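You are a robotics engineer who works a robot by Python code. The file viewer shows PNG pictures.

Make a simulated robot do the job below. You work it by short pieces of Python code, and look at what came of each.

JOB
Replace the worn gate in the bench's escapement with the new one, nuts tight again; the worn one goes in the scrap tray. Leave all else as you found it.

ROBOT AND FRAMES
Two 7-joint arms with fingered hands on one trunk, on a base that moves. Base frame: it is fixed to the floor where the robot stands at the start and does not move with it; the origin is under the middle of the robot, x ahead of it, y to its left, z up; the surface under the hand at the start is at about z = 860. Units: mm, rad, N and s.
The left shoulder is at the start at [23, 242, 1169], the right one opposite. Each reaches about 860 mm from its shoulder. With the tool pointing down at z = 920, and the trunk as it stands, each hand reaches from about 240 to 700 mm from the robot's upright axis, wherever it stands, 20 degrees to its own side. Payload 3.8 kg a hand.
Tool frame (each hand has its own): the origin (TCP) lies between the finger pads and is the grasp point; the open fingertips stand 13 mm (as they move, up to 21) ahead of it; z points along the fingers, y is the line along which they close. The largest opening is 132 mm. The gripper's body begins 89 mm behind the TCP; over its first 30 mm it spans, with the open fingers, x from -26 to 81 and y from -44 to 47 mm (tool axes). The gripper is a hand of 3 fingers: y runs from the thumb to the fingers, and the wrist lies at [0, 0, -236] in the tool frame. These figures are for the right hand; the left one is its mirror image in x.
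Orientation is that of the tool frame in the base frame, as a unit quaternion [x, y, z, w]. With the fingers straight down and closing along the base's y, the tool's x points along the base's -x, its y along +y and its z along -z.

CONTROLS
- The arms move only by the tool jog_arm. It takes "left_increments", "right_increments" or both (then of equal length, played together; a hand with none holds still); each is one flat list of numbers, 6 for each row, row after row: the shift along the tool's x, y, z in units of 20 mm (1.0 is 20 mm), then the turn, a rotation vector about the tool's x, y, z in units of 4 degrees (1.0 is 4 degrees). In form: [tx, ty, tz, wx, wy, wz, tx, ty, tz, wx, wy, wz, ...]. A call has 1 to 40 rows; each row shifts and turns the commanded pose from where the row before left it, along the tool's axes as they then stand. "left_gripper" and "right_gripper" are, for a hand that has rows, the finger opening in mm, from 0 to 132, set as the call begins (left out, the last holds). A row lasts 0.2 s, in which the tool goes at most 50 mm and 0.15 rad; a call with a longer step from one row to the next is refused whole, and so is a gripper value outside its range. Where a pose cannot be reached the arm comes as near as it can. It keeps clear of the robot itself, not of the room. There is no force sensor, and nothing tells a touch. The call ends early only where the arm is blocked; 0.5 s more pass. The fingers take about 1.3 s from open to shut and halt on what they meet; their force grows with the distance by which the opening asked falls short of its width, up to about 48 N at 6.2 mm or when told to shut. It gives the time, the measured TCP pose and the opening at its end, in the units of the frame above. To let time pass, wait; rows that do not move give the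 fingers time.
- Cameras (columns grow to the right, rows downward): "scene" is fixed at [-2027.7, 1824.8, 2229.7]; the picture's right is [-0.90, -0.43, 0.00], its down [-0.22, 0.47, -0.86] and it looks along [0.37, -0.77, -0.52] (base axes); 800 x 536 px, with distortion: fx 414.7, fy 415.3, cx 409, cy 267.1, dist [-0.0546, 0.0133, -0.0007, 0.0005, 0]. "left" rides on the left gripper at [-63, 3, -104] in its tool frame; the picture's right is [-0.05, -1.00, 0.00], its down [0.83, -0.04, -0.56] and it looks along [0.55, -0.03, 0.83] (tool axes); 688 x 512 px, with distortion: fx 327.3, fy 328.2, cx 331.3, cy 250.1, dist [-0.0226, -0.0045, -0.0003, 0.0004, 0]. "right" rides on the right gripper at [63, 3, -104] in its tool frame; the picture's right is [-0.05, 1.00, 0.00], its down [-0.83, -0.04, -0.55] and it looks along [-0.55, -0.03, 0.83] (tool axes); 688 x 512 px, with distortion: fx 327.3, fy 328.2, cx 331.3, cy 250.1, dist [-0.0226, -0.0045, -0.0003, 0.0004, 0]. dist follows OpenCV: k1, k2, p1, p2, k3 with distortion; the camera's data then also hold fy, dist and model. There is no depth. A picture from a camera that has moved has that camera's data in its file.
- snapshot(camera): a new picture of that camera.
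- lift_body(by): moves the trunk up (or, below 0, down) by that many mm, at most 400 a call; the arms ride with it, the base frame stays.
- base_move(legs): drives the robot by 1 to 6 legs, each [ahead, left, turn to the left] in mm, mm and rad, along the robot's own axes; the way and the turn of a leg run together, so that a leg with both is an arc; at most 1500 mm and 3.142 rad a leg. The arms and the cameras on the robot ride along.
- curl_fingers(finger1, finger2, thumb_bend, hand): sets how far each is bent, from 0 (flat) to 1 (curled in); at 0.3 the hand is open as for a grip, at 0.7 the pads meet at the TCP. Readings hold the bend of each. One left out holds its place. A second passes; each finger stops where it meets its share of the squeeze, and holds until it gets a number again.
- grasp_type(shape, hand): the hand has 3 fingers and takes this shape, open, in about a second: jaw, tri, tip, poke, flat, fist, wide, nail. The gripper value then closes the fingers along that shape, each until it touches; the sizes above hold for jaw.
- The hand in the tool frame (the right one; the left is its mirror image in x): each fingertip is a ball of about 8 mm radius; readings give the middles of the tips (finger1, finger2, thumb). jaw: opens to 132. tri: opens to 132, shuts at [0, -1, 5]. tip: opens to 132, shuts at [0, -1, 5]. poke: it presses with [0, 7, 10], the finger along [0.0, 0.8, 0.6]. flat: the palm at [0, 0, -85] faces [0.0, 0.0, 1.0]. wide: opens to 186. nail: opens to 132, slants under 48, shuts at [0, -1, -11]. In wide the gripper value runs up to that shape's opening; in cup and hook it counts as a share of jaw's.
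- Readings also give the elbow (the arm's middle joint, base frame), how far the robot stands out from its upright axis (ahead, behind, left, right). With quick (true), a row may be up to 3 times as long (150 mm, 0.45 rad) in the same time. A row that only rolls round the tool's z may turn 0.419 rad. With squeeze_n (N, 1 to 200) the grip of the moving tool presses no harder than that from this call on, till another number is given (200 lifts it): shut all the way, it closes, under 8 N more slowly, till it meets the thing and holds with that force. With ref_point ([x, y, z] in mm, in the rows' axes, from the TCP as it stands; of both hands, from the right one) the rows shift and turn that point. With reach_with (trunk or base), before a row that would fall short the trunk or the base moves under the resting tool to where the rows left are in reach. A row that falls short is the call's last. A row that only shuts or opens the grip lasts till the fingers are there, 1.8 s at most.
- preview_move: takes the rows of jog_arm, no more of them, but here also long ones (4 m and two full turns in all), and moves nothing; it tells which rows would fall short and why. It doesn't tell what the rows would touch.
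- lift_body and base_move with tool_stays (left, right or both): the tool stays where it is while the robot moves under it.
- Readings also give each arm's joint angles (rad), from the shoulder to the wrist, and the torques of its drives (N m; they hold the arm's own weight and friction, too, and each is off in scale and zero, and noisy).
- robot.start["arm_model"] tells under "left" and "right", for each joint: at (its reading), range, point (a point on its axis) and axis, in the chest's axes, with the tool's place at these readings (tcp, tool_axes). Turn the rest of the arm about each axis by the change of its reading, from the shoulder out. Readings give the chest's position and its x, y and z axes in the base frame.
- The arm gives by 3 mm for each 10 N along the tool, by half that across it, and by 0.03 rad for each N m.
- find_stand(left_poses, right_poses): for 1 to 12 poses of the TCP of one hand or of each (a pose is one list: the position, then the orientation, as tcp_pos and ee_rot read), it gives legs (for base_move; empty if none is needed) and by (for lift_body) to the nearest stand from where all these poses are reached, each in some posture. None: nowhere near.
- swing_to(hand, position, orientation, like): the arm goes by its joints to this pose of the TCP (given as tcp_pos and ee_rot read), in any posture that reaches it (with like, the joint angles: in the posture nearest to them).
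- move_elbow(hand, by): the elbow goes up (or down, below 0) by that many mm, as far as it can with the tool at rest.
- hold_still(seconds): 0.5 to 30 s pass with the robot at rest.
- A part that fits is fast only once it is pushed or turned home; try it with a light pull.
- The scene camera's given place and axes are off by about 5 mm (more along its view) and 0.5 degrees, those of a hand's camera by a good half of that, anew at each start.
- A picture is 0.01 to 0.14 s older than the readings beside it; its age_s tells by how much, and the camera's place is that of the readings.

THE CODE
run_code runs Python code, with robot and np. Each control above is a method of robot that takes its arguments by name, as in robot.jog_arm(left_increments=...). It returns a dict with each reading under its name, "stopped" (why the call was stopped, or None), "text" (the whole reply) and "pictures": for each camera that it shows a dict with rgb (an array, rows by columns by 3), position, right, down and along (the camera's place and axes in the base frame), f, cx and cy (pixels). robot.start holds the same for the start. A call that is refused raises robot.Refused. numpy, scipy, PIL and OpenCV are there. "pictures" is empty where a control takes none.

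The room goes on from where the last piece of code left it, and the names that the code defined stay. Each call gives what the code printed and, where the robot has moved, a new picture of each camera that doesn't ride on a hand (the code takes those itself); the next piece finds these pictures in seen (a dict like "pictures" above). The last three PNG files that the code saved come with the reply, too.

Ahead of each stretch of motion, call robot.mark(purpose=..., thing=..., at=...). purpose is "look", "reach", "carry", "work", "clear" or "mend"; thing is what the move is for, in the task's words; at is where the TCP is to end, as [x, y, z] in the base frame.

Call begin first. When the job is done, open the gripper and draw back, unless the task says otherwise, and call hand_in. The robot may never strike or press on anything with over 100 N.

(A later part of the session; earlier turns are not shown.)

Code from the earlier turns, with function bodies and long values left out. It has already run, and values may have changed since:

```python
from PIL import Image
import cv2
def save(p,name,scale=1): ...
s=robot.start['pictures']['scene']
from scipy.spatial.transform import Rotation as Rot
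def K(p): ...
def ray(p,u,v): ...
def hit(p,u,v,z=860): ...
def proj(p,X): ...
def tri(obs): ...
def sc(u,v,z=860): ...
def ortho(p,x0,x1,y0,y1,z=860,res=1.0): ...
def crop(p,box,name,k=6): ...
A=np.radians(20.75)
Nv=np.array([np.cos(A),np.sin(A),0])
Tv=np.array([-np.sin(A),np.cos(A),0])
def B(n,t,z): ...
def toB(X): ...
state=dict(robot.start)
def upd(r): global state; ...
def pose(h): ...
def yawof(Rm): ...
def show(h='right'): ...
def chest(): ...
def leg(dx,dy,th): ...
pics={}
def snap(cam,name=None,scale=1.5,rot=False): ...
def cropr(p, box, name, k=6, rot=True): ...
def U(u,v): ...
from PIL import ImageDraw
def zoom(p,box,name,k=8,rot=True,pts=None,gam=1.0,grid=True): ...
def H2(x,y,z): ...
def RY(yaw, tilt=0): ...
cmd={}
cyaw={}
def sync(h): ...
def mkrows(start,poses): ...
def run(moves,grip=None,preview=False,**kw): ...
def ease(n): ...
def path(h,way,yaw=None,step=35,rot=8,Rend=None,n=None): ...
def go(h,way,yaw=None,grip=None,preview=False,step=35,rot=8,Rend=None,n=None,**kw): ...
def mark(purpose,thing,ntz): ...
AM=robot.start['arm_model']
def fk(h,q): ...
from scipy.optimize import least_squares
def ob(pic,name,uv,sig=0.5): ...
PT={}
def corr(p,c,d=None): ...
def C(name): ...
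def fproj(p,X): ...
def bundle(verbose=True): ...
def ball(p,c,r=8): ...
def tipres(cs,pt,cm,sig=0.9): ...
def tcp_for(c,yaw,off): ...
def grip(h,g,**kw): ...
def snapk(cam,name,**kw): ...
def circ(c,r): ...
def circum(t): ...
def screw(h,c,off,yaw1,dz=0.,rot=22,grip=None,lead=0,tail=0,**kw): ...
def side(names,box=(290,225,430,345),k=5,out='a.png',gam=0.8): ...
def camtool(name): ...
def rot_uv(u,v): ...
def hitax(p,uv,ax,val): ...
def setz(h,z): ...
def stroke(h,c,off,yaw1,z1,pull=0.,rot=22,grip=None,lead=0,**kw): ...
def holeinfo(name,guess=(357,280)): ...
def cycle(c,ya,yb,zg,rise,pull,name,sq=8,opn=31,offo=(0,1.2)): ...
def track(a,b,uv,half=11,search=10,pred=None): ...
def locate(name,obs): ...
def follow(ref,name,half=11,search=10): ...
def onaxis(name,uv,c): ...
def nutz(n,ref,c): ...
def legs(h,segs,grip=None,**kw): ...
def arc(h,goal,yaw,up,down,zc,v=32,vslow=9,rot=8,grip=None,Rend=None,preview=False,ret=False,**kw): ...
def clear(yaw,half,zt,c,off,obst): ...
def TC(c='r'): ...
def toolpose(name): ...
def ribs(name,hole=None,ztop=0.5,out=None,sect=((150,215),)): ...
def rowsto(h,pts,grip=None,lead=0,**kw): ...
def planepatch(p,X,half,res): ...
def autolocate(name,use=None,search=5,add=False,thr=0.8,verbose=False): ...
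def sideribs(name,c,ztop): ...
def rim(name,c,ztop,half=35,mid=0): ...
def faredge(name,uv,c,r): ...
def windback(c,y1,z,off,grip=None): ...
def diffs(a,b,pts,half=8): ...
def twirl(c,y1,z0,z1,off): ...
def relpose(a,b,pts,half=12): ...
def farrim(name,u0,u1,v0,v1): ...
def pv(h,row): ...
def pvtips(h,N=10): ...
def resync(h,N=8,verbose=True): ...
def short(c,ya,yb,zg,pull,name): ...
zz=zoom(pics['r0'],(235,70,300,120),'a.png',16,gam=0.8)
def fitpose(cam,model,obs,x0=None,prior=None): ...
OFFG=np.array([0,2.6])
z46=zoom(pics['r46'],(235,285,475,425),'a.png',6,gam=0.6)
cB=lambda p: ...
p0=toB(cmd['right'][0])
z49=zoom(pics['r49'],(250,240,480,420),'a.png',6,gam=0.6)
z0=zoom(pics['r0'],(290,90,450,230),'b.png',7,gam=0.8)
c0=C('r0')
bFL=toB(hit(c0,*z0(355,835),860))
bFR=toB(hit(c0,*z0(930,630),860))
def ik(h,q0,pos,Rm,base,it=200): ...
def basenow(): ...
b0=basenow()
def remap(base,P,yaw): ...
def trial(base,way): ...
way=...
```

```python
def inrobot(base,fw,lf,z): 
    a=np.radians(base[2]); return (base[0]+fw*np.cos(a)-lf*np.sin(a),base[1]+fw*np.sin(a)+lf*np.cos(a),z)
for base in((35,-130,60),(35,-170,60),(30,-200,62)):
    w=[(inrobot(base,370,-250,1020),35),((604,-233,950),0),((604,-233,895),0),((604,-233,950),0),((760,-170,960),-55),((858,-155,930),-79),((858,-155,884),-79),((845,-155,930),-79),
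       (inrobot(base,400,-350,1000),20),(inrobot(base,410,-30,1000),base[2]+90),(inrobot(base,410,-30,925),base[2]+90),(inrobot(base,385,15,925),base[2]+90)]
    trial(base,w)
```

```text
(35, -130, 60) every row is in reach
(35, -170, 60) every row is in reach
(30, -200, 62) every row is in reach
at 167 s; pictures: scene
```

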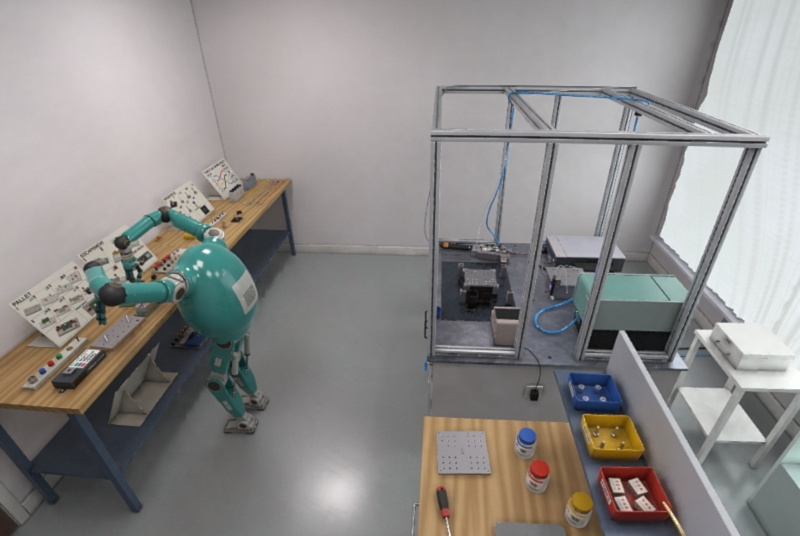

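```python
for n,(u,v) in dict(leg1=(957,850),leg2=(975,825),toeL=(1030,890),toeL2=(1060,862),heelL=(1110,915),toeR=(1100,828),toeR2=(1130,805),heelR=(1190,840)).items(): X=sc(u,v,0); print(n,X,toB(X))
print('shelf',toB(sc(700,1050,200)),toB(sc(900,780,200)))
print('cage',toB(hit(s,430,362,860)),toB(hit(s,432,243,860)),'bench2',toB(hit(s,425,418,860)))
```

```text
leg1 [286.33 134.06   0.  ] [315.25  23.92   0.  ]
leg2 [309.37  59.94   0.  ] [310.54 -53.56   0.  ]
toeL [ 70.06 158.56   0.  ] [121.69 123.45   0.  ]
toeL2 [72.79 69.83  0.  ] [92.81 39.51  0.  ]
heelL [-118.17  144.18    0.  ] [-59.42 176.7    0.  ]
toeR [ 69.65 -46.08   0.  ] [ 48.81 -67.77   0.  ]
toeR2 [  61.9  -130.55    0.  ] [  11.63 -144.01    0.  ]
heelR [-120.58  -97.12    0.  ] [-147.17  -48.1     0.  ]
shelf [388.22 740.4  200.  ] [373.1   53.79 200.  ]
cage [-1234.59  1004.79   860.  ] [-1205.88  -178.11   860.  ] bench2 [-1226.3   1323.23   860.  ]
at 167 s; pictures: none, as the robot has not moved
```

```python
def drive(goal):
    b=basenow(); d=Rot.from_euler('z',-b[2],degrees=True).apply([goal[0]-b[0],goal[1]-b[1],0]); lg=leg(d[0],d[1],np.radians(goal[2]-b[2])); print(lg)
    r=upd(robot.base_move(legs=[[float(v) for v in lg]])); extra=r['text'].split('time_s')[0].strip()
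    print(extra,'base',basenow(),state['robot x, y, heading'],'t',state['time_s'])
def fullsync(h):
    """commanded pose after a base move: upright tool, yaw from the readings, place from the preview"""
    p,Rm=pose(h); y=yawof(Rm); cmd[h]=(p,RY(y)); cyaw[h]=y; print('tilt',np.degrees(toB((Rm*RY(y).inv()).as_rotvec()))); resync(h)
mark('carry','worn gate',(604,-233,895))
drive((28,-170,60))
fullsync('right'); snapk('right','r50'); print(state['right_fingertips']); show()
```

```text
[-396.61008795233414, -803.908859016378, 1.051483864962683]
 base [  49.24 -168.02   62.09] [106.2, -136.3, 1.446] t 174.3
tilt [ 0.03  0.26 -0.  ]
resync right [-1.16 -0.62  0.1 ]
[[12.6, 7.3, 5.5], [-11.6, 10.2, 4.4], [0.8, -10.0, 4.1]]
right ntz [ 245.91  191.82 1043.9 ] yaw 62.52 zaxis [-0.004, 0.0, -1.0] w 1.0 q [2.068, 0.73, -1.504, 1.744, 1.946, -1.419, -0.178] tq [10.24, 5.34, 4.17, -2.52, -0.02, 0.03, -0.01] t 174.3
at 174 s; pictures: scene, r50.png
```

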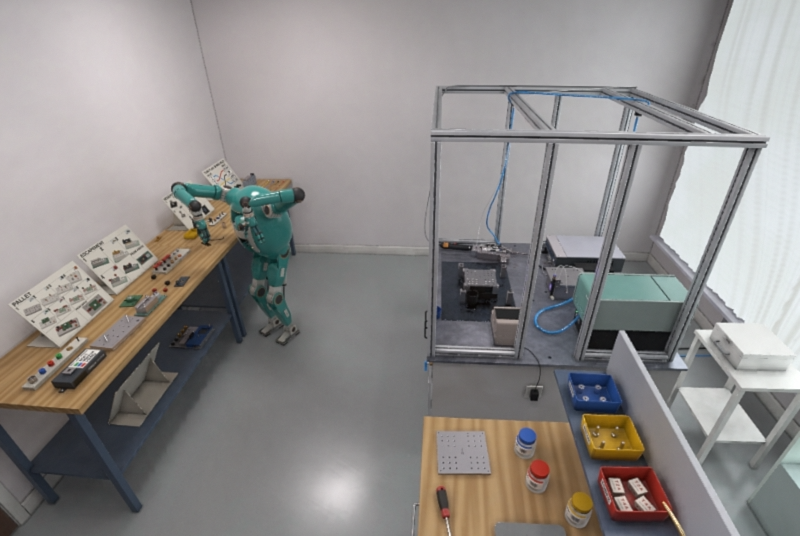

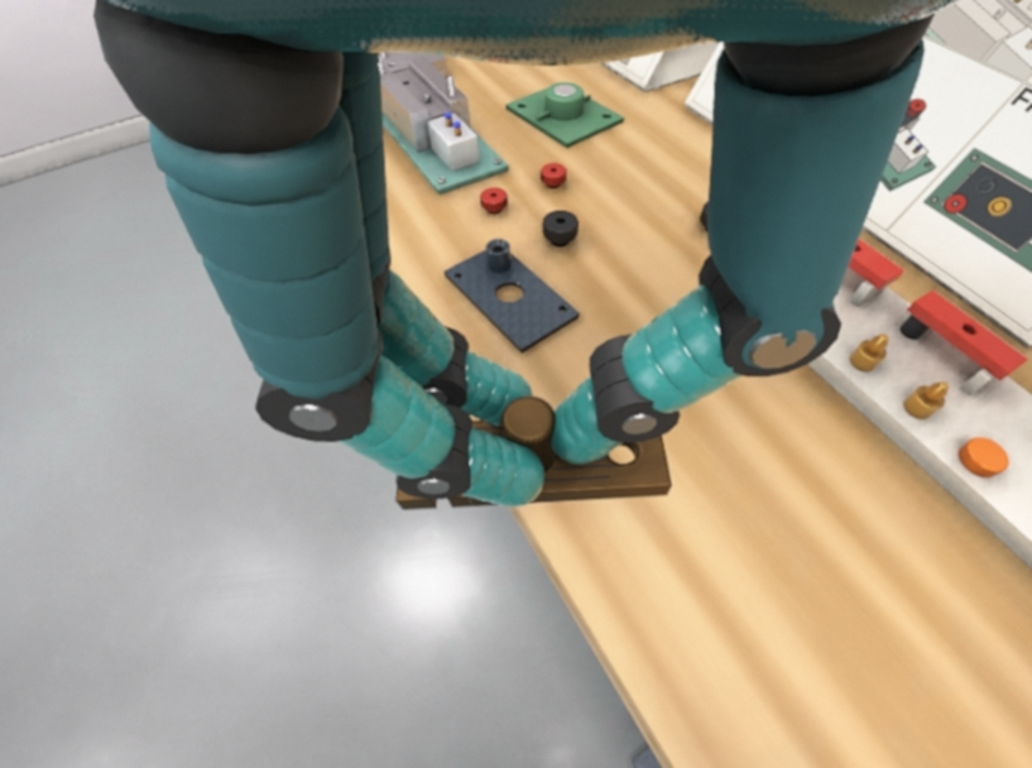

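```python
def bez(h,ctrl,yaw,v=38,rot=8,vend=10,vstart=14,grip=None,preview=False,ret=False,wr=(0,1),**kw):
    """smooth Bezier way through control points (ntz); the turn runs over the share wr of it"""
    Pc=np.array([toB(cmd[h][0])]+[np.array(c_,float) for c_ in ctrl]); m=len(Pc)-1; u=np.linspace(0,1,301)[:,None]
    from math import comb
    P=sum(comb(m,i)*u**i*(1-u)**(m-i)*Pc[i] for i in range(m+1)); ds=np.linalg.norm(np.diff(P,axis=0),axis=1); S=np.r_[0,np.cumsum(ds)]; sm=(S[1:]+S[:-1])/2
    w=np.clip((S/S[-1]-wr[0])/(wr[1]-wr[0]),0,1); w=.7*w+.3*(3*w*w-2*w**3); y0=cyaw[h]
    vl=np.minimum(v,np.minimum(vstart+sm*.45,vend+(S[-1]-sm)*.45)); Tm=np.r_[0,np.cumsum(np.maximum(ds/vl,np.diff(w)*abs(yaw-y0)/rot)+1e-9)]; n=int(np.ceil(Tm[-1]))
    pts=[(np.array([np.interp(t_,Tm,P[:,i]) for i in range(3)]),y0+np.interp(t_,Tm,w)*(yaw-y0)) for t_ in np.linspace(0,Tm[-1],n+1)[1:]]
    if ret: return pts
    print('rows',n)
    if preview: return run({h:[(B(*p),RY(y)) for p,y in pts]},preview=True)
    return rowsto(h,pts,grip=grip,**kw)
ctrl=[(480,90,1044),(604,-200,1030),(604,-235,960)]
bez('right',ctrl,0,preview=True)
bez('right',ctrl,0)
snapk('right','r51'); show()
```

```text
rows 18
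every row is in reach
right fingertips at the last pose, as now bent (base frame): [[634.0, -3.0, 954.0], [656.0, 7.0, 954.0], [652.0, -16.0, 955.0]]
rows 18
r ntz [ 603.23 -235.39  959.  ] yaw -0.1 err [-0.77 -0.39 -1.  ] [-0.03  0.47 -0.13] w 1.6 j7 -0.389 tq [-1.24, -0.08, 3.86, -0.68, -0.07, -0.03, 0.07] t 178.3
right ntz [ 603.23 -235.39  959.  ] yaw -0.13 zaxis [-0.008, -0.001, -1.0] w 1.6 q [1.772, 2.421, -1.861, 2.211, 1.705, -1.328, -0.389] tq [-1.24, -0.08, 3.86, -0.68, -0.07, -0.03, 0.07] t 178.3
at 178 s; pictures: scene, r51.png
```

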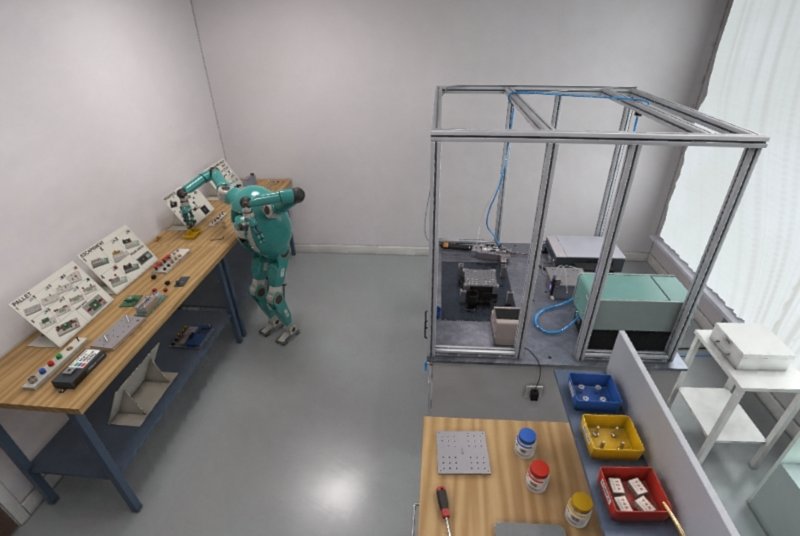

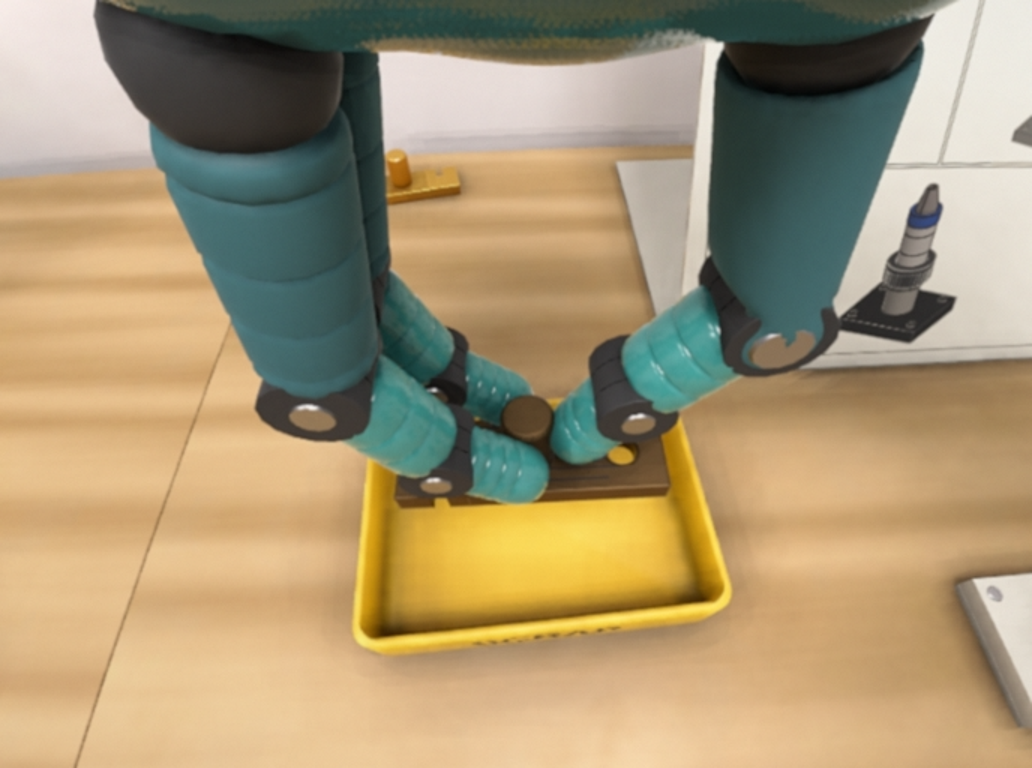

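```python
c51=C('r51')
for a,b in(((357,643),(345,735)),((730,604),(972,505))):
    X,e=tri([(c51,*U(*a)),(c0,*z0(*b))]); print(toB(X),e)
X,e=tri([(c51,*U(397,155)),(c0,423.5,426),(C('r1'),*U(992,101))]); print('new post',toB(X),e); newpost=toB(X)
tr=np.array([604,-236,889.5]); mark('carry','worn gate',tr)
go('right',[tr],yaw=0,step=16)
snapk('right','r52')
```

```text
[ 563.76 -173.12  885.98] [array([-0.6, -0.5]), array([0.3, 0.1])]
[ 569.1  -298.69  888.12] [array([-0., -0.]), array([ 0., -0.])]
new post [ 847.28 -156.55  884.8 ] [array([ 0.4, -2. ]), array([-0.3,  1.2]), array([0.3, 0.1])]
r ntz [ 604.11 -236.47  888.5 ] yaw -0.1 err [ 0.11 -0.47 -1.  ] [-0.05  0.36 -0.13] w 2.3 j7 -0.342 tq [-1.19, -0.26, 2.75, -0.35, 0.04, 0.03, -0.08] t 180.0
at 180 s; pictures: scene, r52.png
```

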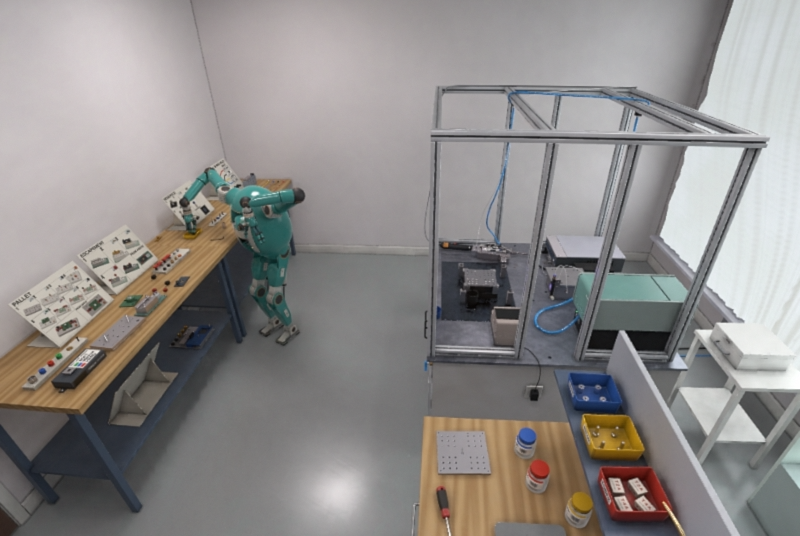

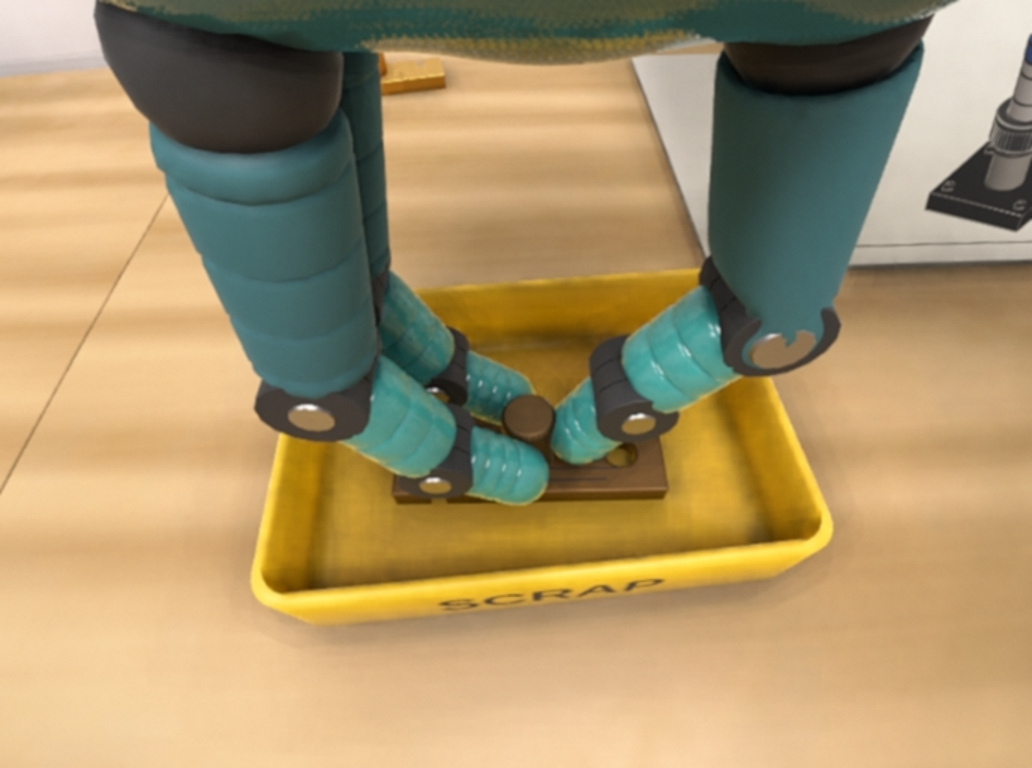

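```python
mark('clear','worn gate',(604,-236,920))
grip('right',20); snapk('right','r53'); print(state['right_fingertips']); resync('right')
a_=toB(hit(s,300,252,0)); b_=toB(hit(s,425,256,0)); print(a_,b_)
for uv in((190,0),(207,75),(223,148)):
    d=toB(ray(s,*uv)); o=toB(s['position']); k_=np.linalg.solve(np.c_[d[:2],-(b_-a_)[:2]],(a_-o)[:2]); print(o+k_[0]*d)
print('wall foot',toB(hit(s,14,535,0)),toB(hit(s,33,515,0)))
print('back edge',toB(hit(c51,*U(550,149),860)),toB(hit(c51,*U(50,177),860)))
Image.fromarray(s['rgb']).crop((0,440,120,536)).resize((960,768),Image.BICUBIC).save('a.png')
```

```text
r ntz [ 603.66 -236.51  887.5 ] yaw -0.0 err [-0.34 -0.51 -2.  ] [-0.03  0.47 -0.02] w 19.5 j7 -0.342 tq [-0.75, 0.14, 3.34, -0.49, 0.02, -0.03, -0.02] t 181.2
[[11.7, 17.7, 5.1], [-11.5, 19.1, 5.3], [0.3, -19.8, 4.9]]
resync right [-0.4  -0.29 -1.48]
[  276.85 -1483.89     0.  ] [-1112.05 -1503.61     0.  ]
[  915.13 -1474.83  2405.59]
[  905.03 -1474.97  1816.98]
[  902.63 -1475.01  1150.  ]
wall foot [ 864.01 1570.74    0.  ] [ 850.86 1467.58    0.  ]
back edge [ 893.68 -260.61  860.  ] [888.11 113.53 860.  ]
at 181 s; pictures: scene, r53.png, a.png
```

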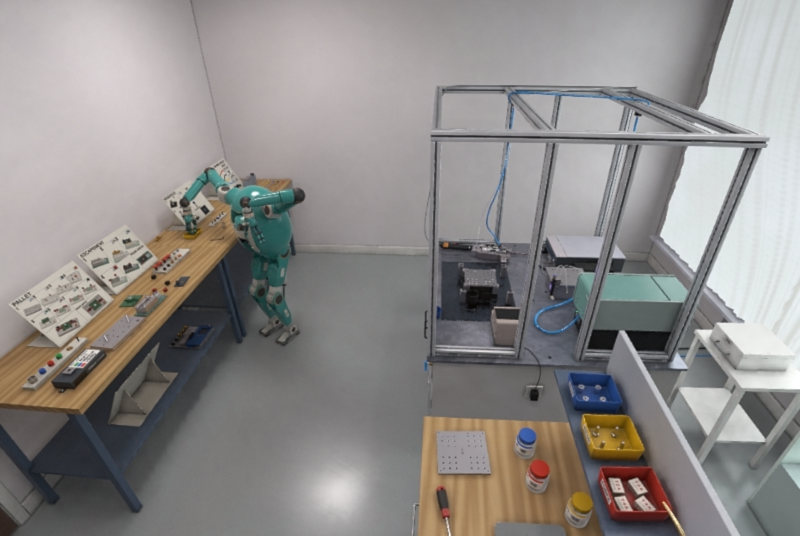

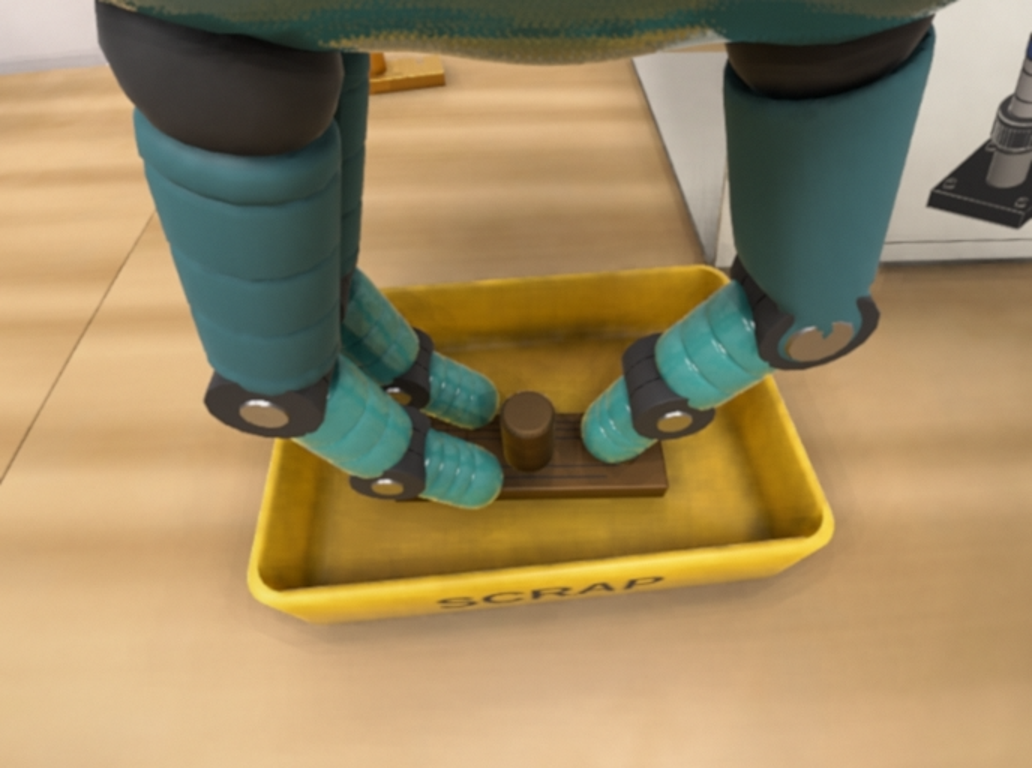

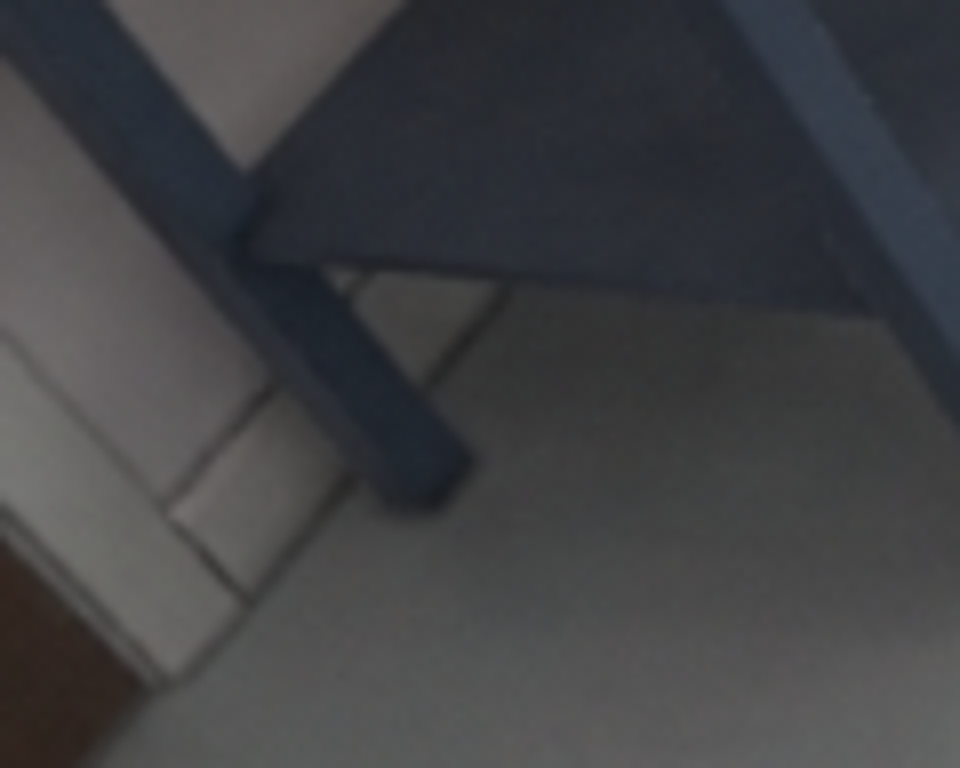

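```python
import matplotlib; matplotlib.use('Agg'); import matplotlib.pyplot as plt
fig,axs=plt.subplots(5,1,figsize=(14,14))
for ax,(nm,t0,t1) in zip(axs,(('r0',-260,-190),('r51',-300,-230),('r51',0,90),('r52',0,90),('r2',1150,1300))):
    p=C(nm); o=toB(p['position']); zz_=np.arange(835,900,.25); tt=np.arange(t0,t1,1.)
    P=np.array([[B(891,t,z) for t in tt] for z in zz_]); uv=fproj(p,P.reshape(-1,3)).reshape(len(zz_),len(tt),2).astype(np.float32)
    im=cv2.remap(p['rgb'],uv[...,0],uv[...,1],cv2.INTER_CUBIC).astype(float).mean(1)
    ax.plot(zz_,im[:,0],'r',zz_,im[:,2],'b'); ax.set_title('%s cam %s'%(nm,o)); ax.set_xticks(np.arange(836,900,2)); ax.grid()
plt.tight_layout(); plt.savefig('a.png',dpi=90)
zoom(pics['r51'],(250,70,480,140),'b.png',6)
```

```text
Traceback (most recent call last):
  File "code71", line 2, in <module>
    import matplotlib; matplotlib.use('Agg'); import matplotlib.pyplot as plt
    ^^^^^^^^^^^^^^^^^
ModuleNotFoundError: No module named 'matplotlib'
at 181 s; pictures: none, as the robot has not moved
```

```python
ims=[]
for (nm,t0,t1) in (('r0',-260,-190),('r51',-300,-230),('r51',20,90),('r52',20,90),('r2',1130,1200),('r49',1130,1200),('r1',-180,-110)):
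    p=C(nm); o=toB(p['position']); zz_=np.arange(900,850,-.0625); tt=np.arange(t0,t1,.35)
    P=np.array([[B(891,t,z) for t in tt[:200]] for z in zz_]); uv=fproj(p,P.reshape(-1,3)).reshape(len(zz_),-1,2).astype(np.float32)
    im=cv2.remap(p['rgb'],uv[...,0],uv[...,1],cv2.INTER_CUBIC).astype(float); ref=np.median(im[:100,:,2]); im=np.clip((im-ref*.72)/(ref*.33)*255,0,255); ims.append(im); print(nm,o)
I=Image.fromarray(np.hstack(ims).astype(np.uint8)); d=ImageDraw.Draw(I)
for z in range(855,900,5): y=(900-z)*16; d.line([(0,y),(15,y)],fill='red'); d.text((16,y-5),str(z),fill='red')
I.save('a.png'); _=zoom(pics['r51'],(250,70,480,140),'b.png',6)
```

```text
r0 [ 299.05  -80.18 1163.56]
r51 [ 541.8  -231.21 1066.36]
r51 [ 541.8  -231.21 1066.36]
r52 [ 541.6  -230.06  997.66]
r2 [ 283.59  716.13 1163.97]
r49 [ 321.3   683.8  1152.68]
r1 [ 281.88  422.47 1165.02]
at 181 s; pictures: a.png, b.png
```

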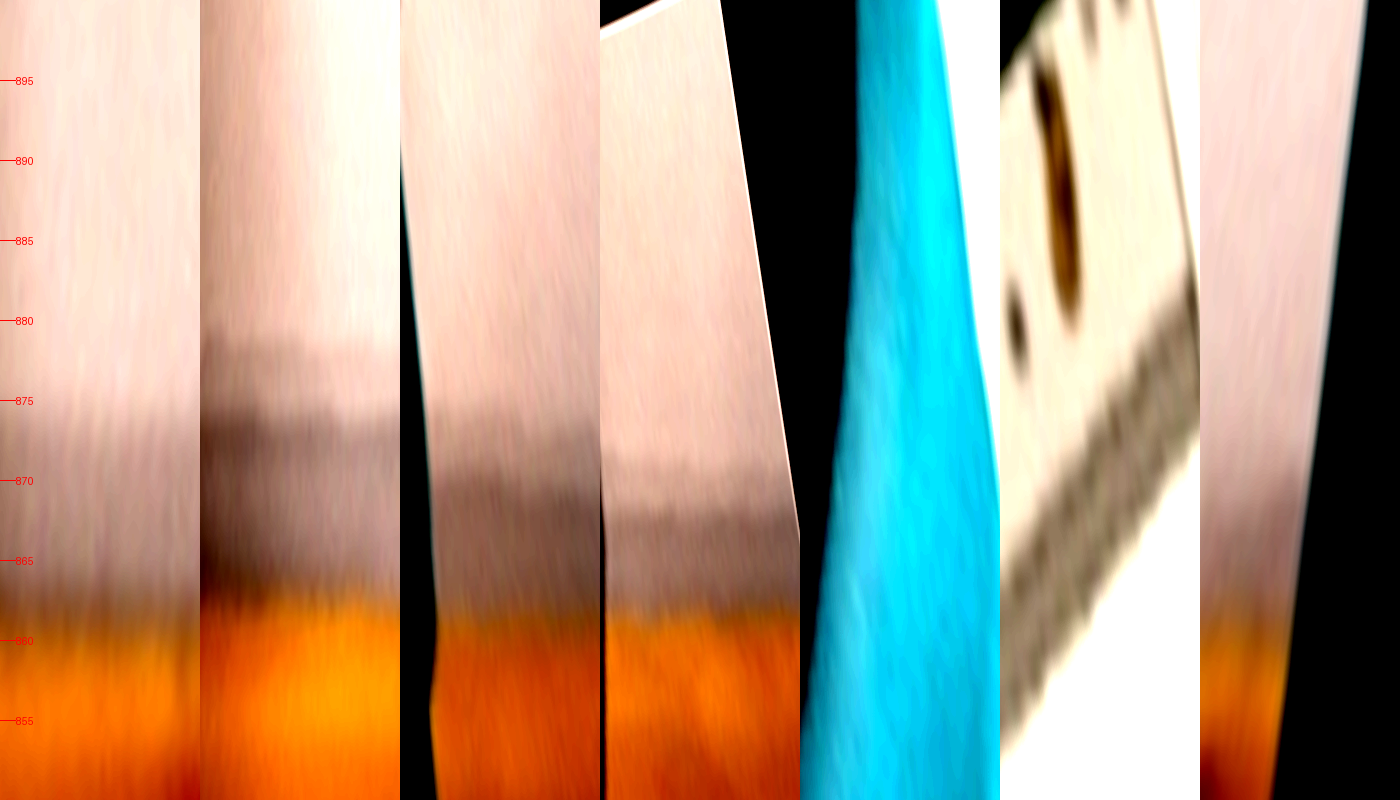

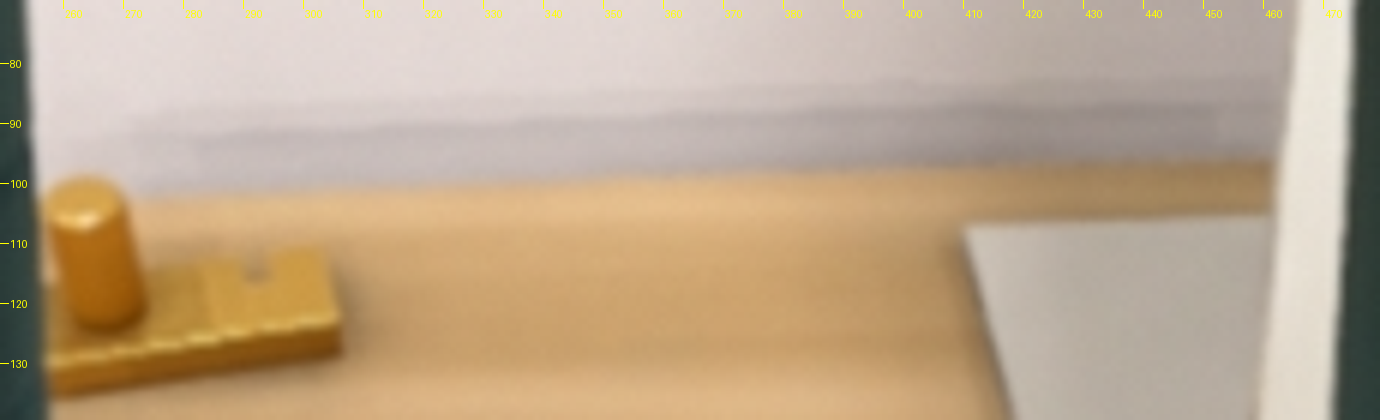

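```python
def s10(x,y): return (70+x/10-.5,215+y/10-.5)
def s4(x,y): return (x/4-.5,130+y/4-.5)
blk2=hit(C('r1'),*U(574,314),881); 
gBL=hit(C('r2'),*(687-(88/8+360-.5),511-(208/8+180-.5)),863)
kFL=hit(C('r1'),*U(658,364),872); 
cor=[(PT['blk']-[0,0,8],s10(975,680)),(blk2-[0,0,8],s10(837,620)),(gBL,s10(495,916)),(PT['nutR']-[0,0,4],s10(757,795)),(PT['nutL']-[0,0,4],s10(740,883)),
 (B(847,-156,874),s10(882,232)),(B(345,555,865),s10(970,808)),(kFL,s10(962,577)),(np.array([51.5,521.6,1331.4]),s4(674,346)),(np.array([352.4,-271.3,1259.7]),s4(946,190))]
edge=[s4(330,1108),s4(620,792),s4(915,462)]
def fs(x):
    p=corr(s,x); r=[(fproj(p,X)[0]-uv)/.7 for X,uv in cor]; return np.r_[np.concatenate(r),x/[5,5,10,.5,.5,.5]]
sol=least_squares(fs,np.zeros(6),loss='soft_l1'); print(sol.x,np.round(sol.fun[:-6]*.7,1)); sC=corr(s,sol.x)
print('front edge',[toB(hit(sC,*uv,860))[:2] for uv in edge])
print('back edge',[toB(hit(sC,*uv,860))[:2] for uv in (s4(2,915),s4(130,815),s10(860,215),s10(765,298))])
s8=lambda x,y:(x/8-.5,440+y/8-.5)
print('wall foot',[toB(hit(sC,*s8(*q),0))[:2] for q in((247,603),(355,482),(428,385),(510,288))])
print('leg',[toB(hit(sC,*s8(*q),0))[:2] for q in((385,512),(435,510),(475,460))])
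a_=toB(hit(sC,300,252,0)); b_=toB(hit(sC,425,256,0)); print(a_,b_)
for uv in((190,0),(207,75),(223,148)):
    d=toB(ray(sC,*uv)); o=toB(sC['position']); k_=np.linalg.solve(np.c_[d[:2],-(b_-a_)[:2]],(a_-o)[:2]); print(o+k_[0]*d)
ct=camtool('r53'); print('mid knuckle cap',[hitax(TC(),U(262,413),0,x) for x in(24,25,26)], 'edge',hitax(TC(),U(206,395),0,25))
```

```text
[-0.21  0.35  0.73  0.04 -0.07  0.89] [ 0.1 -0.2  0.2 -0.  -0.2  0.3  0.   0.1  0.1  0.2 -0.1 -0.6  0.1 -0.7 -0.4 -0.2 -0.1  0.5  0.3  0.6]
front edge [array([ 244.34, 1377.22]), array([240.4, 847. ]), array([255.02, -81.62])]
back edge [array([ 893.62, 1132.85]), array([892.63, 941.79]), array([ 897.07, -200.17]), array([887.77, -66.08])]
wall foot [array([ 918.35, 1441.5 ]), array([ 911.94, 1356.97]), array([ 916.41, 1286.08]), array([ 914.17, 1210.76])]
leg [array([ 872.93, 1374.65]), array([ 838.28, 1370.  ]), array([ 837.85, 1334.18])]
[  294.38 -1528.19     0.  ] [-1107.81 -1503.67     0.  ]
[  912.07 -1538.99  2436.06]
[  910.28 -1538.96  1840.06]
[  917.52 -1539.09  1164.71]
mid knuckle cap [array([ 24.  ,  42.6 , -47.09]), array([ 25.  ,  41.62, -48.65]), array([ 26.  ,  40.65, -50.21])] edge [ 25.    46.75 -53.67]
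at 181 s; pictures: none, as the robot has not moved
```

```python
YG=-79
ng=np.array([846.5,-156.3,885]); mark('reach','new gate',ng)
pg=tcp_for((ng[0],ng[1],930),YG,OFFG)
p0=toB(cmd['right'][0])
up=[(p0+[0,0,10],0),(p0+[0,0,26],0)]
c_sv=cmd['right']; cmd['right']=(B(*(p0+[0,0,26])),RY(0))
pts=up+bez('right',[(604,-236,975),(720,-150,975),(pg[0],pg[1],975),pg],YG,ret=True,vstart=22,vend=9,v=36); cmd['right']=c_sv
run({'right':[(B(*p),RY(y)) for p,y in pts]},preview=True)
rowsto('right',pts); resync('right'); snapk('right','r54'); show()
z54=zoom(pics['r54'],(300,220,420,420),'a.png',6,gam=0.8)
```

```text
every row is in reach
right fingertips at the last pose, as now bent (base frame): [[854.0, 172.0, 924.0], [867.0, 152.0, 924.0], [829.0, 142.0, 924.0]]
r ntz [ 842.65 -156.39  929.1 ] yaw -78.8 err [-1.3   0.41 -0.9 ] [-0.05  0.41  0.2 ] w 19.4 j7 0.368 tq [5.76, 6.75, 2.46, -3.12, -0.07, 0.06, 0.05] t 184.5
resync right [ 0.48 -0.35 -1.38]
right ntz [ 842.65 -156.39  929.1 ] yaw -78.80 zaxis [-0.007, -0.001, -1.0] w 19.4 q [1.56, 1.658, -1.932, 0.963, 2.162, -1.243, 0.368] tq [5.76, 6.75, 2.46, -3.12, -0.07, 0.06, 0.05] t 184.5
at 184 s; pictures: scene, r54.png, a.png
```

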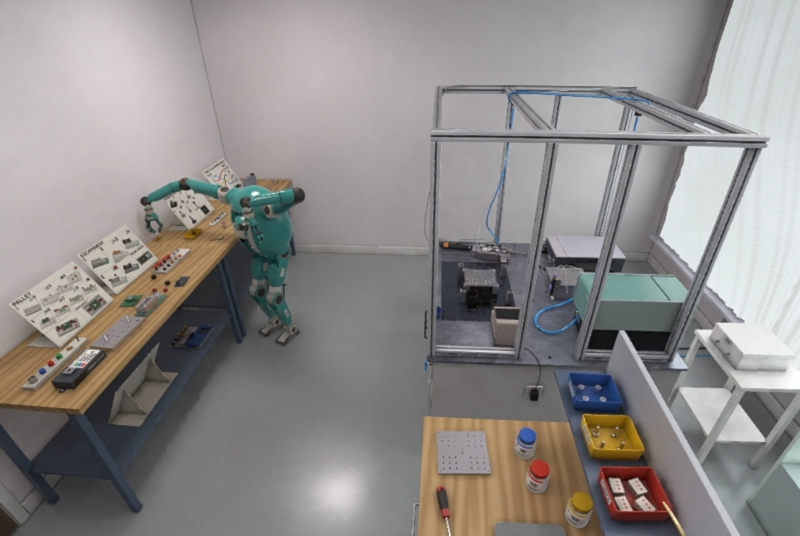

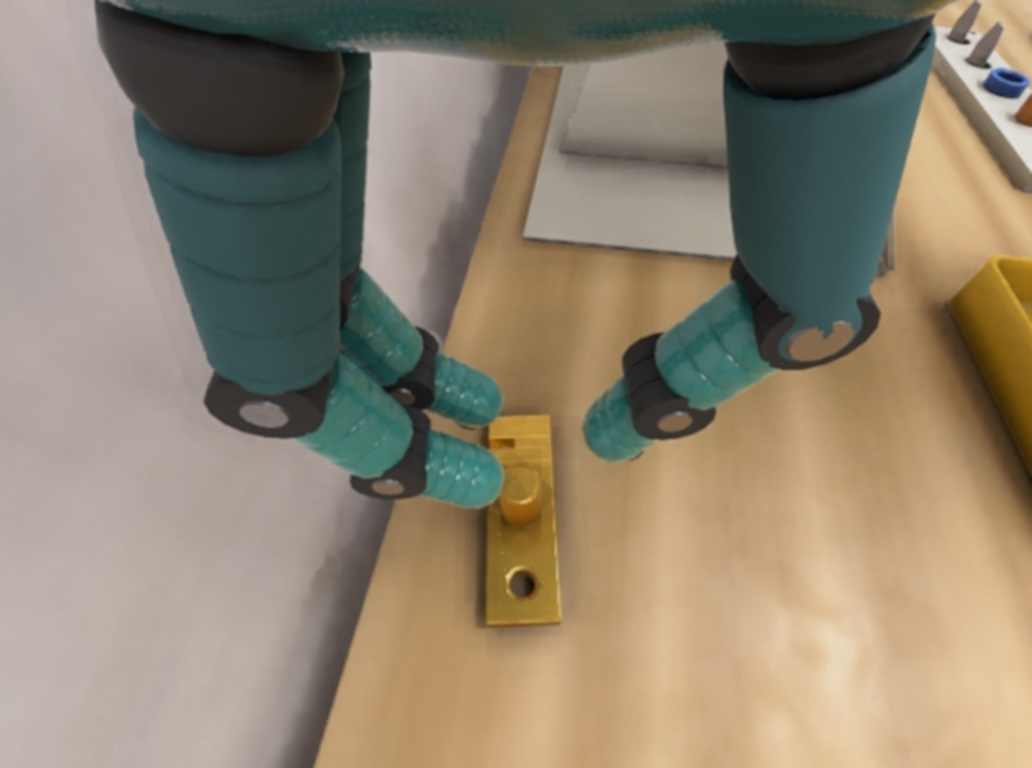

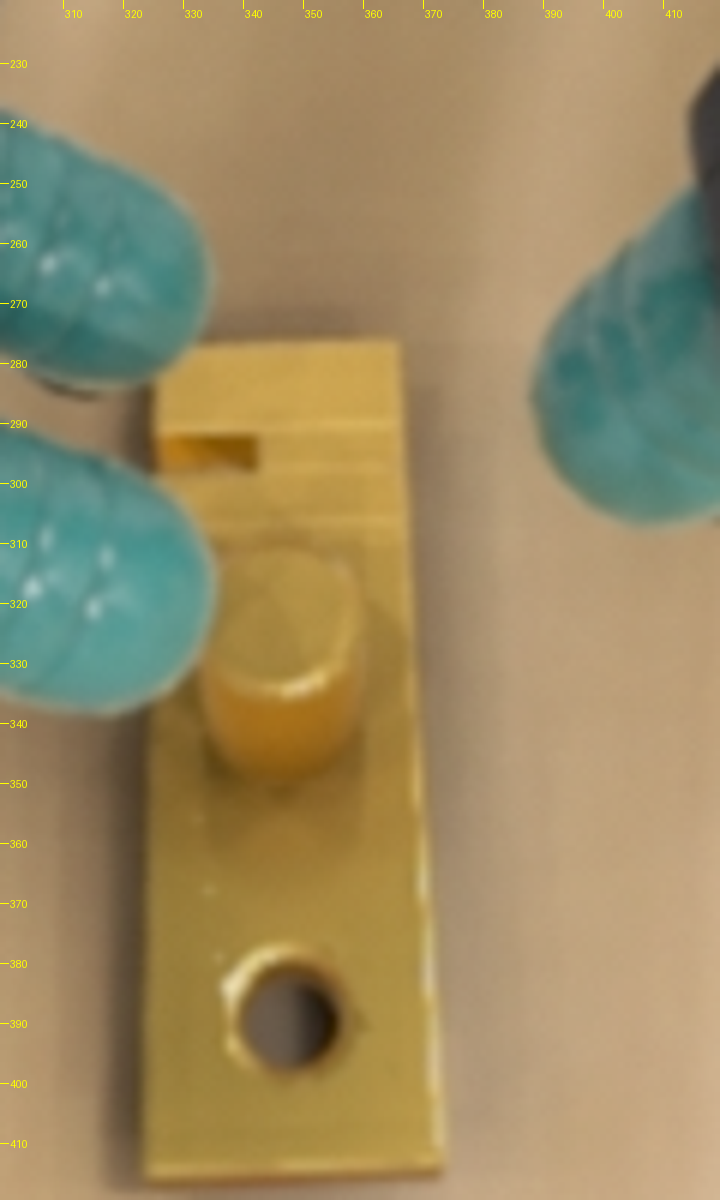

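```python
# worn gate and channel as seen before
c46=C('r46')
for n,q in dict(FL=(294,513),FR=(1142,466),BR=(1107,222),hole=(994,347),post=(713,274)).items(): print('worn',n,toB(hit(c46,*z46(*q),926.8 if n=='post' else 905.3)))
X,e=tri([(c46,*z46(994,347)),(C('r49'),*z49(856,810)),(C('r48'),*U(628,453))]); print('pin',toB(X),e)
t_=TC()
G54=dict(nl=(145,1168),nr=(444,1160),fr=(400,342),fl=(158,347),hole=(286,1009))
for d in(62,63,64,65):
    P={n:hitax(t_,z54(*q),2,d) for n,q in G54.items()}; ax=(P['nl']+P['nr']-P['fr']-P['fl'])/2
    print(d,'len %.1f wid %.1f %.1f'%(np.linalg.norm(ax),np.linalg.norm(P['nl']-P['nr']),np.linalg.norm(P['fl']-P['fr'])),'ctr',(P['nl']+P['nr']+P['fr']+P['fl'])/4,'hole',P['hole'],'ang %.2f'%np.degrees(np.arctan2(ax[1],ax[0])),'post',hitax(t_,z54(283,620),2,d-21.5))
print(toB(cmd['right'][0]),toB(toolpose('r54')[0]))
```

```text
worn FL [371.84 718.54 905.3 ]
worn FR [372.53 642.45 905.3 ]
worn BR [396.   642.11 905.3 ]
worn hole [384.16 654.49 905.3 ]
worn post [384.09 680.52 926.8 ]
pin [383.93 654.58 905.41] [array([ 0.1, -0.3]), array([-0.1,  0.1]), array([0.1, 0.2])]
62 len 75.6 wid 23.7 24.3 ctr [-1.26  7.15 62.  ] hole [24.67  8.08 62.  ] ang 1.04 post [-0.44  6.84 40.5 ]
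63 len 76.0 wid 23.9 24.4 ctr [-1.64  7.16 63.  ] hole [24.45  8.1  63.  ] ang 1.04 post [-0.86  6.86 41.5 ]
64 len 76.5 wid 24.0 24.6 ctr [-2.02  7.17 64.  ] hole [24.22  8.12 64.  ] ang 1.04 post [-1.29  6.87 42.5 ]
65 len 76.9 wid 24.1 24.7 ctr [-2.39  7.19 65.  ] hole [24.    8.14 65.  ] ang 1.04 post [-1.71  6.88 43.5 ]
[ 844.43 -157.15  928.62] [ 844.37 -155.82  928.19]
at 184 s; pictures: none, as the robot has not moved
```

```python
def untilt(h,tn,tt):
    p,Rm=cmd[h]; cmd[h]=(p,Rot.from_rotvec(np.radians(tn*Nv+tt*Tv))*Rm)
untilt('right',-0.03,0.38)
p0=toB(cmd['right'][0]); d=toB(RY(YG).apply([-1.0,4.3,0])); g_=p0+d; g_[2]=886.0; YG=-80
print(g_); mark('reach','new gate',g_)
go('right',[g_+[0,0,22],g_],yaw=YG,step=12)
snapk('right','r55'); resync('right')
z55=zoom(pics['r55'],(300,200,420,400),'a.png',5,gam=0.8)
```

```text
[ 848.84 -157.31  886.  ]
r ntz [ 847.54 -156.74  886.2 ] yaw -79.7 err [-1.3   0.56  0.2 ] [0.09 0.07 0.33] w 19.4 j7 0.328 tq [5.75, 7.67, 2.1, -3.57, -0.06, 0.05, 0.02] t 186.0
resync right [ 0.11 -0.    0.16]
at 186 s; pictures: scene, r55.png, a.png
```

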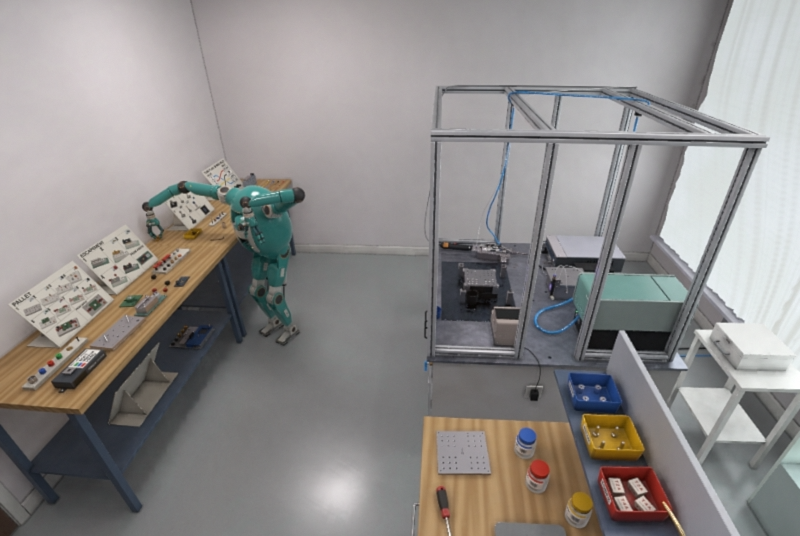

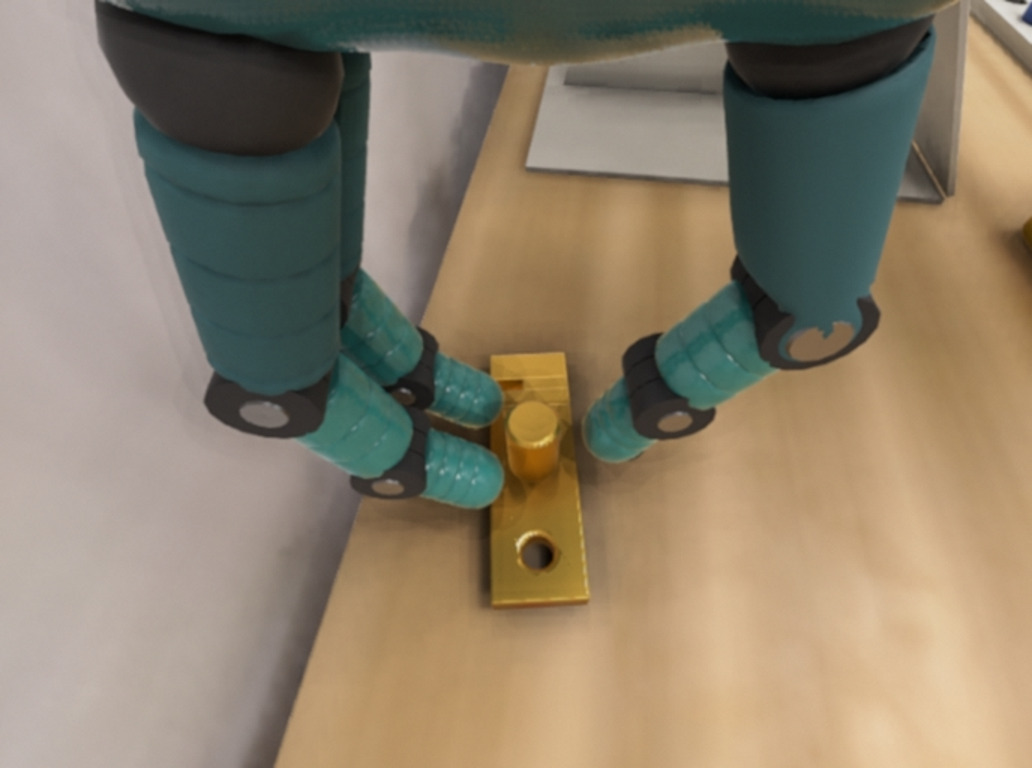

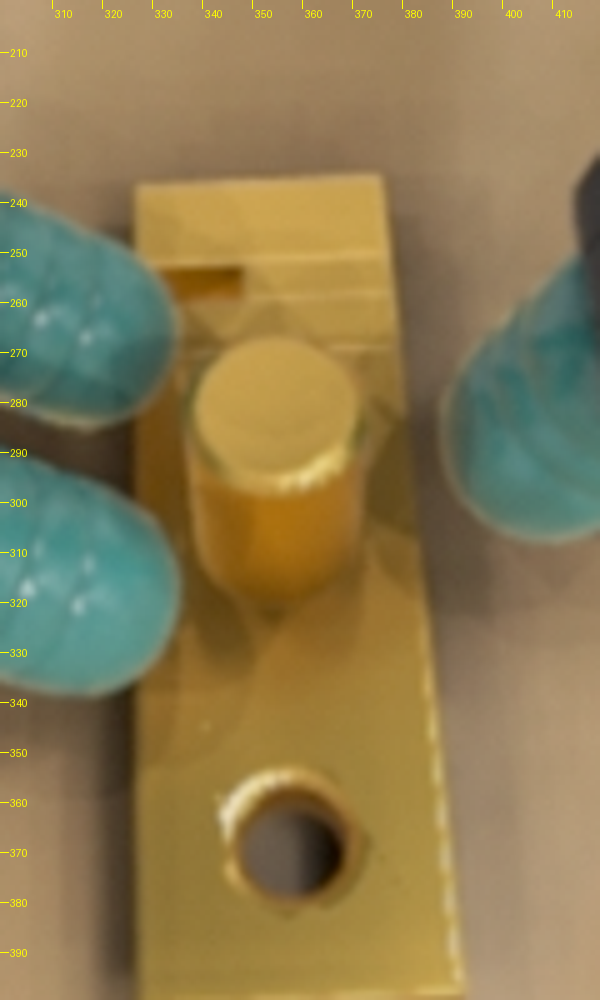

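```python
grip('right',0,squeeze_n=7); snapk('right','r56'); print(state['right_fingertips'],circum(state['right_fingertips']))
mark('carry','new gate',(384,680,926))
p0=toB(cmd['right'][0])
rowsto('right',[(p0+[dn,0,dz],YG) for dn,dz in((0,3),(0,10),(-2,20),(-6,30))])
snapk('right','r57'); print(state['right_fingertips'],circum(state['right_fingertips']))
side(['r56','r57'],box=(300,220,420,420),k=5)
```

```text
r ntz [ 847.64 -156.78  885.9 ] yaw -80.3 err [-1.31  0.53 -0.26] [ 0.   -0.   -0.34] w 3.9 j7 0.337 tq [5.54, 7.11, 2.23, -4.09, -0.01, 0.09, 0.0] t 187.1
[[12.0, 11.4, 5.0], [-12.2, 8.6, 4.8], [-0.3, -10.3, 4.1]] (array([0.65, 3.5 ]), np.float64(13.8288779179935))
r ntz [ 839.98 -155.27  915.4 ] yaw -80.3 err [-2.97  2.04 -0.76] [ 0.    0.   -0.34] w 1.7 j7 0.398 tq [5.31, 5.35, 2.64, -4.16, 0.07, -0.07, -0.08] t 188.4
[[12.3, 12.4, 6.1], [-12.5, 7.9, 3.9], [-0.1, -8.3, 3.9]] (array([0.79, 5.23]), np.float64(13.558565677491584))
at 188 s; pictures: scene, r57.png, t.png, a.png
```

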